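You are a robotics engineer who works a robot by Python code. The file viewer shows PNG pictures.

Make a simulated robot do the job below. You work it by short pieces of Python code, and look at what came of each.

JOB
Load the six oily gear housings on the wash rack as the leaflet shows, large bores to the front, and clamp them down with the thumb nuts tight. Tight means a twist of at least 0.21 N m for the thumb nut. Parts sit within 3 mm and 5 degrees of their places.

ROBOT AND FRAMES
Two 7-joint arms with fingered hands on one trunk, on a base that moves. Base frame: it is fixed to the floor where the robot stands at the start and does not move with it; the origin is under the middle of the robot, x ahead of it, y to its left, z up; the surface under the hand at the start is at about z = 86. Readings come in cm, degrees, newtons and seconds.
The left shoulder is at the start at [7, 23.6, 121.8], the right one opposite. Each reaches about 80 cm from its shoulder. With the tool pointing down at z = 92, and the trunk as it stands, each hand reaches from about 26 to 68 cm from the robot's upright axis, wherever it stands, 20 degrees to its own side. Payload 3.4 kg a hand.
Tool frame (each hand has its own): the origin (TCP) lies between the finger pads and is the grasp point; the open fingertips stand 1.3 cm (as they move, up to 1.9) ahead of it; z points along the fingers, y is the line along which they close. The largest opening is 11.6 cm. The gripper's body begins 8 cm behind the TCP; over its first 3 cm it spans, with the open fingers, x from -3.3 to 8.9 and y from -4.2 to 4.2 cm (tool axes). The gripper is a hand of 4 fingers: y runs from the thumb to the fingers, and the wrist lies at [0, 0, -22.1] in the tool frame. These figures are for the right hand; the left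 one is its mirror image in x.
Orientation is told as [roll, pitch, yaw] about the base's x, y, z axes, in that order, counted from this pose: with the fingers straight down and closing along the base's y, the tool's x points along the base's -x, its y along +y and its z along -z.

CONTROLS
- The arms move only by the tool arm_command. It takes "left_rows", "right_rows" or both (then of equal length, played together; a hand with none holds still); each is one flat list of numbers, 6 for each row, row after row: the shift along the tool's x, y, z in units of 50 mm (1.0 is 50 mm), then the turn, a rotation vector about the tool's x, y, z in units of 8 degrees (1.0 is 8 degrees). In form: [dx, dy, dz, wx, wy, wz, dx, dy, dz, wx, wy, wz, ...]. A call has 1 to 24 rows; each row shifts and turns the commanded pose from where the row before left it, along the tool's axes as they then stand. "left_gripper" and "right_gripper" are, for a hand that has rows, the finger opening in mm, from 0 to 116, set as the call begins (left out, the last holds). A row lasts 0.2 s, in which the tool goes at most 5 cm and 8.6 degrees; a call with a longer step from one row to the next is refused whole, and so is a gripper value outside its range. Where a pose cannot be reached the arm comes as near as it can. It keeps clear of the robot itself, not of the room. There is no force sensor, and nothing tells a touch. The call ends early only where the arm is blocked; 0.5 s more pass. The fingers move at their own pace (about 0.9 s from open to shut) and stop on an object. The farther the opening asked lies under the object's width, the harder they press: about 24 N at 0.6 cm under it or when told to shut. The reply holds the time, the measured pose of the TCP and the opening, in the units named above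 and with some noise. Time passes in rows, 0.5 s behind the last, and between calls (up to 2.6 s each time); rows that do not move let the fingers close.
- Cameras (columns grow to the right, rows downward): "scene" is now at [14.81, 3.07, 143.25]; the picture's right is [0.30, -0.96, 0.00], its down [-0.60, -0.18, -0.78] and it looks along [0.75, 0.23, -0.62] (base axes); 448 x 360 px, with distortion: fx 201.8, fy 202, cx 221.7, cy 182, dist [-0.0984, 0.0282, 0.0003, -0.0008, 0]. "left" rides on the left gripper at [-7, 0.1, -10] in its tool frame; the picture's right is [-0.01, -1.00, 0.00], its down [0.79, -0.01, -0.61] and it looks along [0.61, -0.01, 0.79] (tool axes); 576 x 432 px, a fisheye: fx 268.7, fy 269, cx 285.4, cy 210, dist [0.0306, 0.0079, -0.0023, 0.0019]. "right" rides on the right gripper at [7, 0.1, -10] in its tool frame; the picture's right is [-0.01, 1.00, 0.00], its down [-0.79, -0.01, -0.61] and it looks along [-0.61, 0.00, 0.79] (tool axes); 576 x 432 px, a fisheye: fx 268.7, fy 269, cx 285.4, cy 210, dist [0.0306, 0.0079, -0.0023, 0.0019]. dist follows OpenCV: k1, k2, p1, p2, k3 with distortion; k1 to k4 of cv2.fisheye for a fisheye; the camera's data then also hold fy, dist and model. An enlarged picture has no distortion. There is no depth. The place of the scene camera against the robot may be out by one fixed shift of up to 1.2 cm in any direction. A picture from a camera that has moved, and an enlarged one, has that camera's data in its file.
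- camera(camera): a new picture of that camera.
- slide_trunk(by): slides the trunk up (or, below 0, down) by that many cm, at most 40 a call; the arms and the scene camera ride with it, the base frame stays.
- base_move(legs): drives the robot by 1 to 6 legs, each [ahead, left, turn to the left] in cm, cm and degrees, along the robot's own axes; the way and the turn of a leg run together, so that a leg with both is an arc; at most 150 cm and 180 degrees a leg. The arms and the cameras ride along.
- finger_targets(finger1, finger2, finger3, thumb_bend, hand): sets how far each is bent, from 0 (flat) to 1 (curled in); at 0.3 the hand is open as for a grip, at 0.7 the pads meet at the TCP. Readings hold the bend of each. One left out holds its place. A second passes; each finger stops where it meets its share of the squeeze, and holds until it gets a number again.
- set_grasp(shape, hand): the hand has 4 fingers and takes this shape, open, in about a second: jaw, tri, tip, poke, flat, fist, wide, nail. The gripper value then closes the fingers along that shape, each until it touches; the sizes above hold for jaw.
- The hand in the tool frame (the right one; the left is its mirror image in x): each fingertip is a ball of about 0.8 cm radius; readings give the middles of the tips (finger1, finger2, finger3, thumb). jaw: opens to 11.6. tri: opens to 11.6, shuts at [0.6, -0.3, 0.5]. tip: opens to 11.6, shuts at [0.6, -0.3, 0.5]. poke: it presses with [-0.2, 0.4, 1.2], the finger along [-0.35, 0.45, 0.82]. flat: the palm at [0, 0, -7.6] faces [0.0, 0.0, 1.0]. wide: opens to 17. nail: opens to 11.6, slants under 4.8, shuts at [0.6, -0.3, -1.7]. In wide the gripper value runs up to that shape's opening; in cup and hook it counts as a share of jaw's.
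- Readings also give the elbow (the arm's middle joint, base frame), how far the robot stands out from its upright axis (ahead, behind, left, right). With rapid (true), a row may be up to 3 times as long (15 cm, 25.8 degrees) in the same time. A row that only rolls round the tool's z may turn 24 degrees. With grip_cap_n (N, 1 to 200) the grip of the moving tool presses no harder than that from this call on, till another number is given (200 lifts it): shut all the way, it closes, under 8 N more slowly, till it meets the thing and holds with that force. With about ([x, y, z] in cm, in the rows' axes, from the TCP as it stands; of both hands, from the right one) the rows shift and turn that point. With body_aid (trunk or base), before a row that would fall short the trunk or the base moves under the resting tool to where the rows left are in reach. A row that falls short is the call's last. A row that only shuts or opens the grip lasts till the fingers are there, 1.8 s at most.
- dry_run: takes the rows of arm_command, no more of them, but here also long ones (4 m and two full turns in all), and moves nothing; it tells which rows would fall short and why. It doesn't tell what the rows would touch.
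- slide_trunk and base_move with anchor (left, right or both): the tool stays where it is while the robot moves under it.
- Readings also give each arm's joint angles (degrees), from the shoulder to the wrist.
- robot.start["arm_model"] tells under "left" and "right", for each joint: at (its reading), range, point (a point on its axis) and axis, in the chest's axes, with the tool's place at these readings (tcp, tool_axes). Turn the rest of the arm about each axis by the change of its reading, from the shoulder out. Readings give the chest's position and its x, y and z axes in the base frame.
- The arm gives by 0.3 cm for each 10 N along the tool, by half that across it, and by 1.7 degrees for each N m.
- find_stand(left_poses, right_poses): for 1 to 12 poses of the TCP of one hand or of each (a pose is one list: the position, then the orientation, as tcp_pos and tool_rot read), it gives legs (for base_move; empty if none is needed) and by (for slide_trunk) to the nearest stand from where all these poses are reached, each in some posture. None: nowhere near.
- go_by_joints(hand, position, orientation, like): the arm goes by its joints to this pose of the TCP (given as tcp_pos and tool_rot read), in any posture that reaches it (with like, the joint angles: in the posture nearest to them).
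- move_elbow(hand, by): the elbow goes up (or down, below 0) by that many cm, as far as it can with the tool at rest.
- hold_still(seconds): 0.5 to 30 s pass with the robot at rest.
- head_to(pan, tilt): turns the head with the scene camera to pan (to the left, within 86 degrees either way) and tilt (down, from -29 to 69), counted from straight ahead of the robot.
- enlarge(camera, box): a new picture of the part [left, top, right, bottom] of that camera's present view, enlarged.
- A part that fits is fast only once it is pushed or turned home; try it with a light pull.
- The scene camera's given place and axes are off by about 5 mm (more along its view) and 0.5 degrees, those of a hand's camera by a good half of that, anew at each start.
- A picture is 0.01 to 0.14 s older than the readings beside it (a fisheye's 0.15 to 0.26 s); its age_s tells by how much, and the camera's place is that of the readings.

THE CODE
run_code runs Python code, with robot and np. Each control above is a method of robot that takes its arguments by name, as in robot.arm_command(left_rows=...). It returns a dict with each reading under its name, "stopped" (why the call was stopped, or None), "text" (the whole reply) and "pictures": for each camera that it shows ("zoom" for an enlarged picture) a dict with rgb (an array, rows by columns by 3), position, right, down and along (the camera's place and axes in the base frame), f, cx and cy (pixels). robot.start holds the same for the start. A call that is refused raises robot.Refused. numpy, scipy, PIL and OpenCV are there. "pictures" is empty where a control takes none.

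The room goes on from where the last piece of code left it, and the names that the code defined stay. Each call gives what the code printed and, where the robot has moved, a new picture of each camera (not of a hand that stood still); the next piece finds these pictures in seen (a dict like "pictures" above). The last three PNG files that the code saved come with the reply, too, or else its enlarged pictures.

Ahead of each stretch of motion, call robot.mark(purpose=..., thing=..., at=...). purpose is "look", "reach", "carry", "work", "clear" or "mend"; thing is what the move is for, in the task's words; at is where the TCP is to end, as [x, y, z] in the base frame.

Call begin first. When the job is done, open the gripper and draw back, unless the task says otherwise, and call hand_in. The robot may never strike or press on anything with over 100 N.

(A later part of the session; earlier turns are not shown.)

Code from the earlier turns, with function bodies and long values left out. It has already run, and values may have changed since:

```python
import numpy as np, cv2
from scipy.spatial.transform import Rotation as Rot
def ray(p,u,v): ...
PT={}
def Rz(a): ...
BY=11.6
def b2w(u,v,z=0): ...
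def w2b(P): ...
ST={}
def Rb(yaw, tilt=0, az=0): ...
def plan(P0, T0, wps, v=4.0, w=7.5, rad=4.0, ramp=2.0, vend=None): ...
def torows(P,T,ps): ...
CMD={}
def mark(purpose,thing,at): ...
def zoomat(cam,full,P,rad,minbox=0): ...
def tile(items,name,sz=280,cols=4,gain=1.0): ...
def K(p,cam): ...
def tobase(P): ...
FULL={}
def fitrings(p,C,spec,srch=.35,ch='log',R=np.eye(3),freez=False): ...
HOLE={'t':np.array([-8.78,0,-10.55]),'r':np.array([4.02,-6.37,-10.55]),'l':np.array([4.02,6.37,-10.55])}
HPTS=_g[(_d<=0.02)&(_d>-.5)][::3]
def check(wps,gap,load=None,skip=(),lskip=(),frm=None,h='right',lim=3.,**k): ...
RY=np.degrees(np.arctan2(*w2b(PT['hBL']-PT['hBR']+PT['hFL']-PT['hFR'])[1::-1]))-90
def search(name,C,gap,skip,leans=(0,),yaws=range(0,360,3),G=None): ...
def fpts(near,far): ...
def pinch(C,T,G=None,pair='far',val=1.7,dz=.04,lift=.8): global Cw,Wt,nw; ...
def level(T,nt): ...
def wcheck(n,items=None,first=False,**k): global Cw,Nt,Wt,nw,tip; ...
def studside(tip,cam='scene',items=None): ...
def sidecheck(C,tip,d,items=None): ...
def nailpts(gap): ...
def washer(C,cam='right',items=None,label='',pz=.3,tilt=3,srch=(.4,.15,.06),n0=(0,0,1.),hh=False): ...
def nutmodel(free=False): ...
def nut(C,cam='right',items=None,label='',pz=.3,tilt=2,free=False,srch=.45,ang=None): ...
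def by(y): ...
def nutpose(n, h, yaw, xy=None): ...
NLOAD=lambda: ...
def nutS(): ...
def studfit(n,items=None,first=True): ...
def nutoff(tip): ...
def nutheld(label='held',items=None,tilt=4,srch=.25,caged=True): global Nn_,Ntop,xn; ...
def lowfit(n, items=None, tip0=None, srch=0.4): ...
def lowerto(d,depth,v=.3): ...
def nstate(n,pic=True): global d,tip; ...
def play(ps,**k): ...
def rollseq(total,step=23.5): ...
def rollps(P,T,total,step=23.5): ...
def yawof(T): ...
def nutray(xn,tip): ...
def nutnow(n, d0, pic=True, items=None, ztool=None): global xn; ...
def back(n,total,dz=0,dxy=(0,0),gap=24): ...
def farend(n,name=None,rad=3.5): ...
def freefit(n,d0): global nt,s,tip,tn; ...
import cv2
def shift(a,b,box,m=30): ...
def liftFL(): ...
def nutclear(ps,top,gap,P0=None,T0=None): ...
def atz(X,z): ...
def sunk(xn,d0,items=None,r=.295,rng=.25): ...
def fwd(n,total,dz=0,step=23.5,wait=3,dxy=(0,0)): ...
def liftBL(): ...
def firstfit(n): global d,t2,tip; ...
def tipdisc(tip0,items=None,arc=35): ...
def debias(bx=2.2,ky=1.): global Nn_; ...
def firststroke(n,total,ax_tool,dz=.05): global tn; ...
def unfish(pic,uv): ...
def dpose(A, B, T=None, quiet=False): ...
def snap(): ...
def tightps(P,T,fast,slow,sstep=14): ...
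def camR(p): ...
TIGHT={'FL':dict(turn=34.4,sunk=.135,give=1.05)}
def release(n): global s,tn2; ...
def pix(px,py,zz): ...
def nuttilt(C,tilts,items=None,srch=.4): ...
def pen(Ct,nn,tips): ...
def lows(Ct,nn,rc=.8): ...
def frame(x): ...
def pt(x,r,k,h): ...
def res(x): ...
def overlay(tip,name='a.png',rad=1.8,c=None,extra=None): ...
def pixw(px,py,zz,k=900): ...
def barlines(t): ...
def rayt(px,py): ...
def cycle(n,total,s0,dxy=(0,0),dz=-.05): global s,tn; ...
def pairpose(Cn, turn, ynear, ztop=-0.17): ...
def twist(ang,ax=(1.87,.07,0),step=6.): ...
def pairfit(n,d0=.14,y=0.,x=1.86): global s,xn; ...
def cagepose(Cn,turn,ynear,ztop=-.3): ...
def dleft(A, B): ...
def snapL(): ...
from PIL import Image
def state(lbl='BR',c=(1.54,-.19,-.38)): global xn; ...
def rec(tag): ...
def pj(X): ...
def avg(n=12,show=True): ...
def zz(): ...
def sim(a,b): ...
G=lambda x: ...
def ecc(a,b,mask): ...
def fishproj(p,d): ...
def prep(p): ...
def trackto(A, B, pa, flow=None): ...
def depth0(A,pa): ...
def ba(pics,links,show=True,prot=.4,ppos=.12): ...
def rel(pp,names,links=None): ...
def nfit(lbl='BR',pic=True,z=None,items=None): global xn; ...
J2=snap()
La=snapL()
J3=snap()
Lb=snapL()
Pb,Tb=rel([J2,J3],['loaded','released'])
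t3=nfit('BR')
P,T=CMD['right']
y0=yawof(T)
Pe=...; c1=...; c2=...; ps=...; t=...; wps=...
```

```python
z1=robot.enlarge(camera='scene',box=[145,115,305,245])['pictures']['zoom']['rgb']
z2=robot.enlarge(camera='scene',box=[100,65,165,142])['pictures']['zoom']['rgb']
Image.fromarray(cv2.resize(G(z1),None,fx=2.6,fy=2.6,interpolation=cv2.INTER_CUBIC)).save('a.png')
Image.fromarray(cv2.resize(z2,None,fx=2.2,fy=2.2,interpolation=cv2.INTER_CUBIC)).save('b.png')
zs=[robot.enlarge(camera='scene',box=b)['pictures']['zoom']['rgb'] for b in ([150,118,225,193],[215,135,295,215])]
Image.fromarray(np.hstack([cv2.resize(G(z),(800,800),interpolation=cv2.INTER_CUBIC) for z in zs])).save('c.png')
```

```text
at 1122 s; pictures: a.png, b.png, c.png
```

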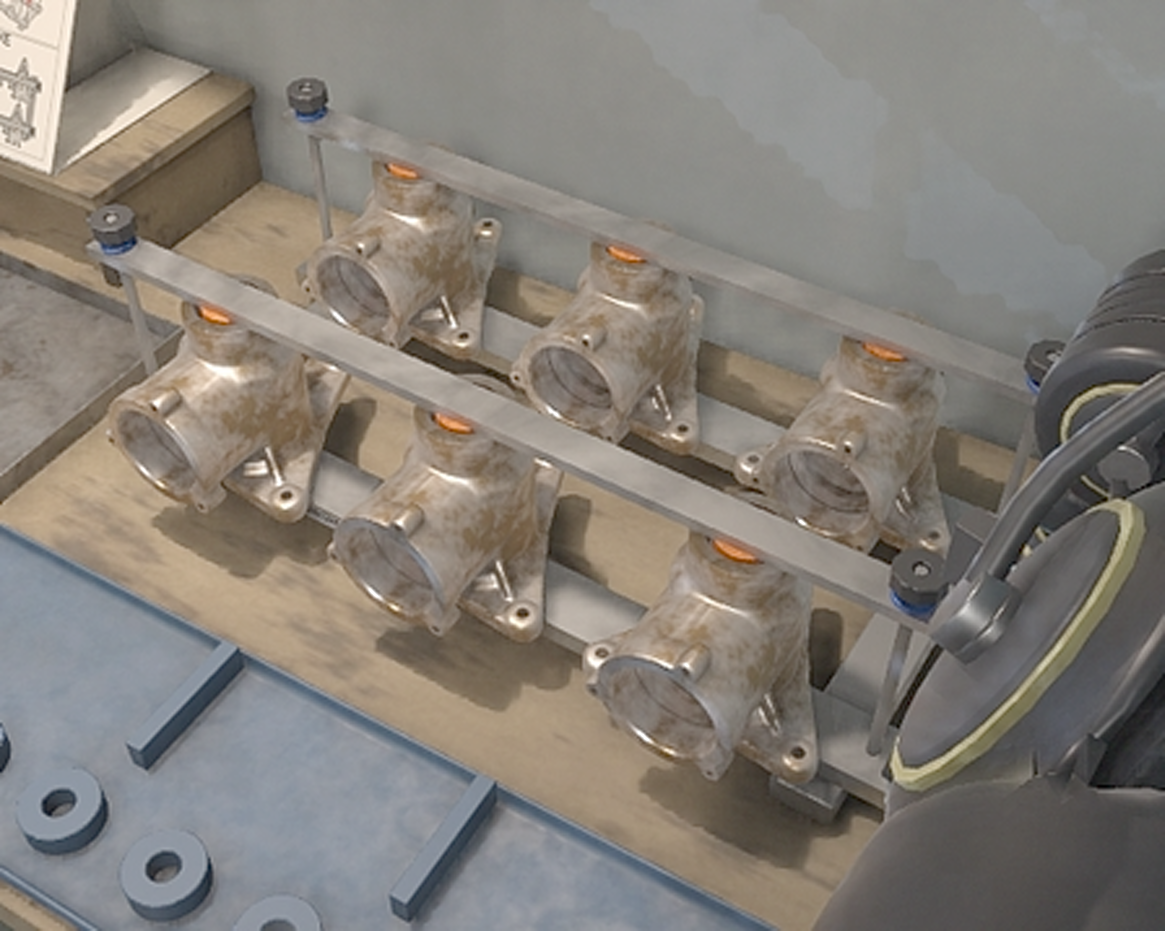

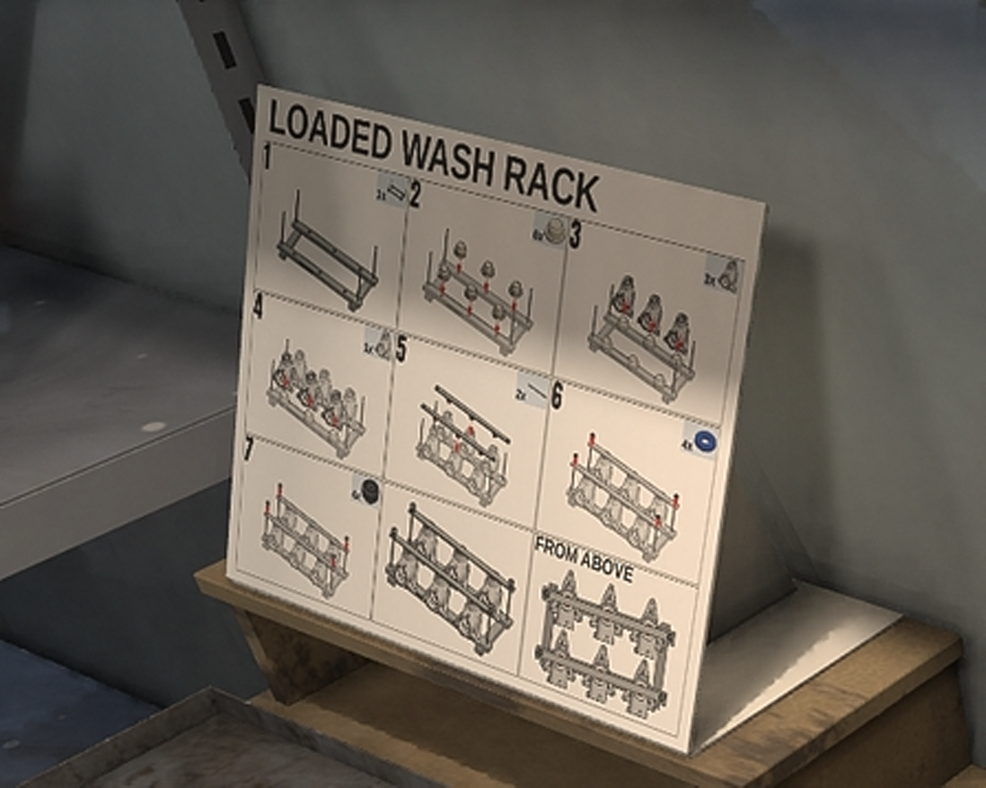

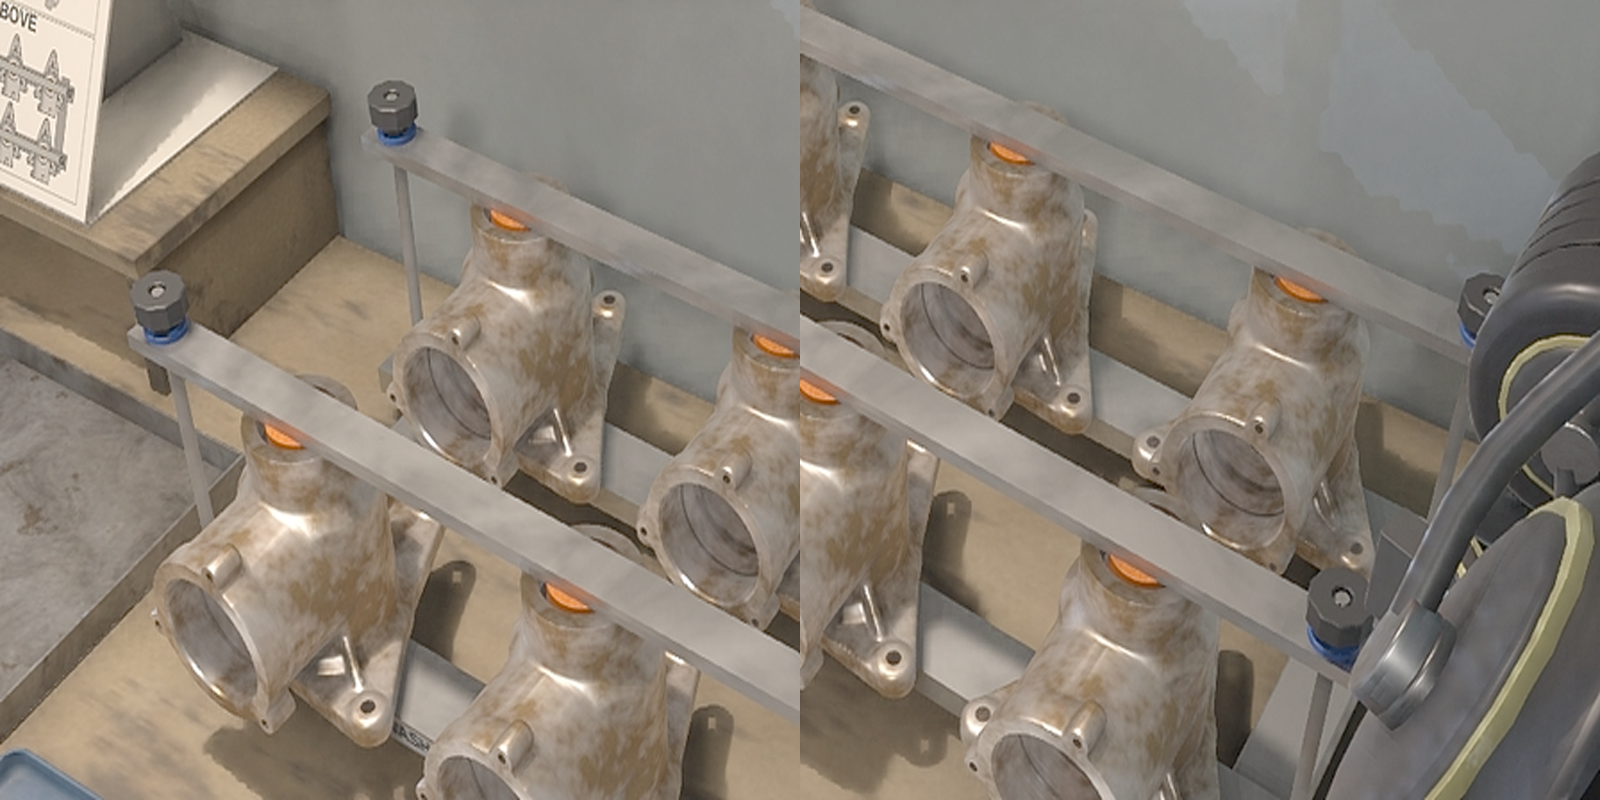

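```python
print(HOLE,HPTS); print({k:w2b(v).round(2).tolist() for k,v in PT.items() if k[0] in 'ht'})
```

```text
{'t': array([ -8.78,   0.  , -10.55]), 'r': array([  4.03,  -6.4 , -10.55]), 'l': array([  4.03,   6.4 , -10.55])} [[-10.     0.   -11.9 ]
 [ -9.5   -1.   -11.9 ]
 [ -9.5   -0.5  -11.9 ]
 ...
 [  8.5    4.    -6.55]
 [  8.5    4.    -5.05]
 [  8.5    4.5   -6.05]]
{'hBL': [102.73, 3.25, 89.41], 'hBM': [101.87, -15.25, 89.41], 'hBR': [101.02, -33.75, 89.41], 'hFL': [83.23, 4.15, 89.41], 'hFM': [82.37, -14.35, 89.41], 'hFR': [81.52, -32.85, 89.41], 'tBL': [103.1, 12.79, 105.06], 'tFL': [83.72, 13.68, 105.05], 'tFR': [81.08, -42.34, 105.03], 'tBR': [100.59, -43.49, 105.05]}
at 1122 s; pictures: none, as the robot has not moved
```

```python
FULL['scene']=robot.camera(camera='scene')['pictures']['scene']; Rw=Rz(BY+RY+180); print(RY)
approx={'hFL':(287,496),'hFM':(523,612),'hFR':(798,753),'hBL':(464,338),'hBM':(682,429),'hBR':(935,536)}
items=[]; D={}
for hn,(X_,Y_) in approx.items():
    u_,v_=145+X_*160/1165,115+Y_*130/931; X=tobase(PT[hn])+[0,0,12.75]+Rw@HOLE['l']
    pc=K(FULL['scene'],'scene'); o,d=ray(pc,u_-.5,v_-.5); X0=o+d*(X[2]-o[2])/d[2]
    z=zoomat('scene',FULL['scene'],X0,2.2); g=fitrings(K(z,'scene'),X0,[(.42,0)],srch=.5,R=Rw); items.append((z,g,hn))
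    o,d=ray(K(z,'scene'),*g['uv']); X1=o+d*(X[2]-o[2])/d[2]; D[hn]=w2b(X1-X)[:2]; print(hn,D[hn].round(2),round(g['score'],1))
m_=np.median(list(D.values()),0); rv=w2b(Rw@HOLE['l'])[:2]; tg=np.array([-rv[1],rv[0]])/np.linalg.norm(rv)
for hn in D: print(hn,'turn against the others %.1f deg'%np.degrees((D[hn]-m_)@tg/np.linalg.norm(rv)),'radial %.2f'%((D[hn]-m_)@rv/np.linalg.norm(rv)))
print('common',m_); tile(items,'a.png',sz=260,cols=6,gain=1.5)
```

```text
-2.6538962419355596
hFL [0.01 0.09] 4.1
hFM [0.15 0.  ] 3.8
hFR [0.55 0.69] 0.9
hBL [ 0.21 -0.06] 3.5
hBM [ 0.19 -0.08] 3.5
hBR [0.13 0.98] 0.9
hFL turn against the others -1.2 deg radial 0.06
hFM turn against the others 0.1 deg radial 0.05
hFR turn against the others -0.4 deg radial -0.74
hBL turn against the others 0.7 deg radial 0.07
hBM turn against the others 0.7 deg radial 0.09
hBR turn against the others -4.3 deg radial -0.74
common [0.1712 0.0495]
at 1122 s; pictures: a.png
```

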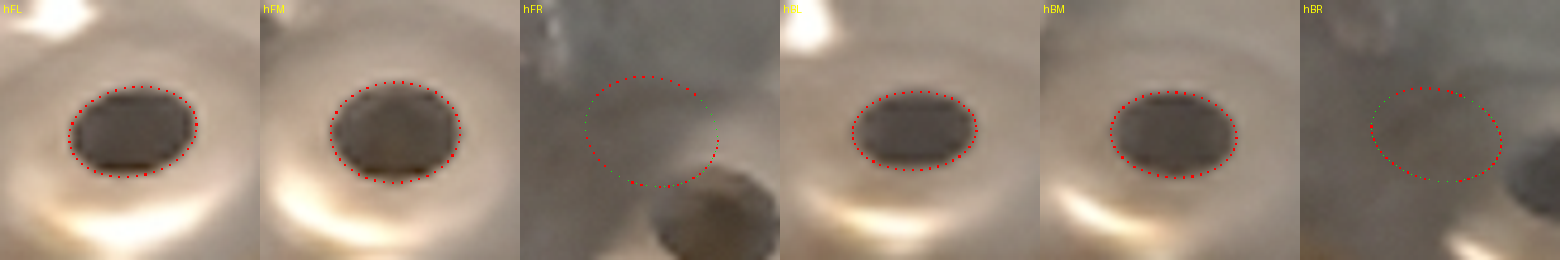

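```python
items=[]
for hn in ('hFR','hBR'):
    X=tobase(PT[hn])+[0,0,12.75]+Rw@HOLE['l']; X0=X+b2w(.15,0,0)
    z=zoomat('scene',FULL['scene'],X0,2.2); g=fitrings(K(z,'scene'),X0,[(.42,0)],srch=.6,R=Rw); items.append((z,g,hn))
    o,d=ray(K(z,'scene'),*g['uv']); X1=o+d*(X[2]-o[2])/d[2]; D[hn]=w2b(X1-X)[:2]; print(hn,D[hn].round(2),round(g['score'],1))
m_=np.median(list(D.values()),0)
for hn in D: print(hn,'turn against the others %.1f deg'%np.degrees((D[hn]-m_)@tg/np.linalg.norm(rv)),'radial %.2f'%((D[hn]-m_)@rv/np.linalg.norm(rv)))
print('common',m_); tile(items,'a.png',sz=300,gain=1.5)
```

```text
hFR [0.14 0.05] 3.2
hBR [0.18 0.12] 2.7
hFL turn against the others -1.3 deg radial 0.04
hFM turn against the others -0.0 deg radial 0.03
hFR turn against the others -0.3 deg radial -0.01
hBL turn against the others 0.6 deg radial 0.05
hBM turn against the others 0.6 deg radial 0.07
hBR turn against the others -0.3 deg radial -0.08
common [0.1674 0.0288]
at 1122 s; pictures: a.png
```

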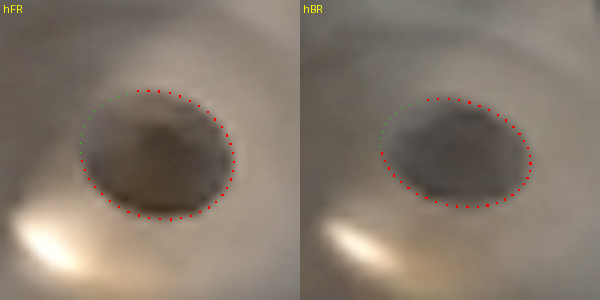

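Request:
hand_in()

```text
Handed in.
```

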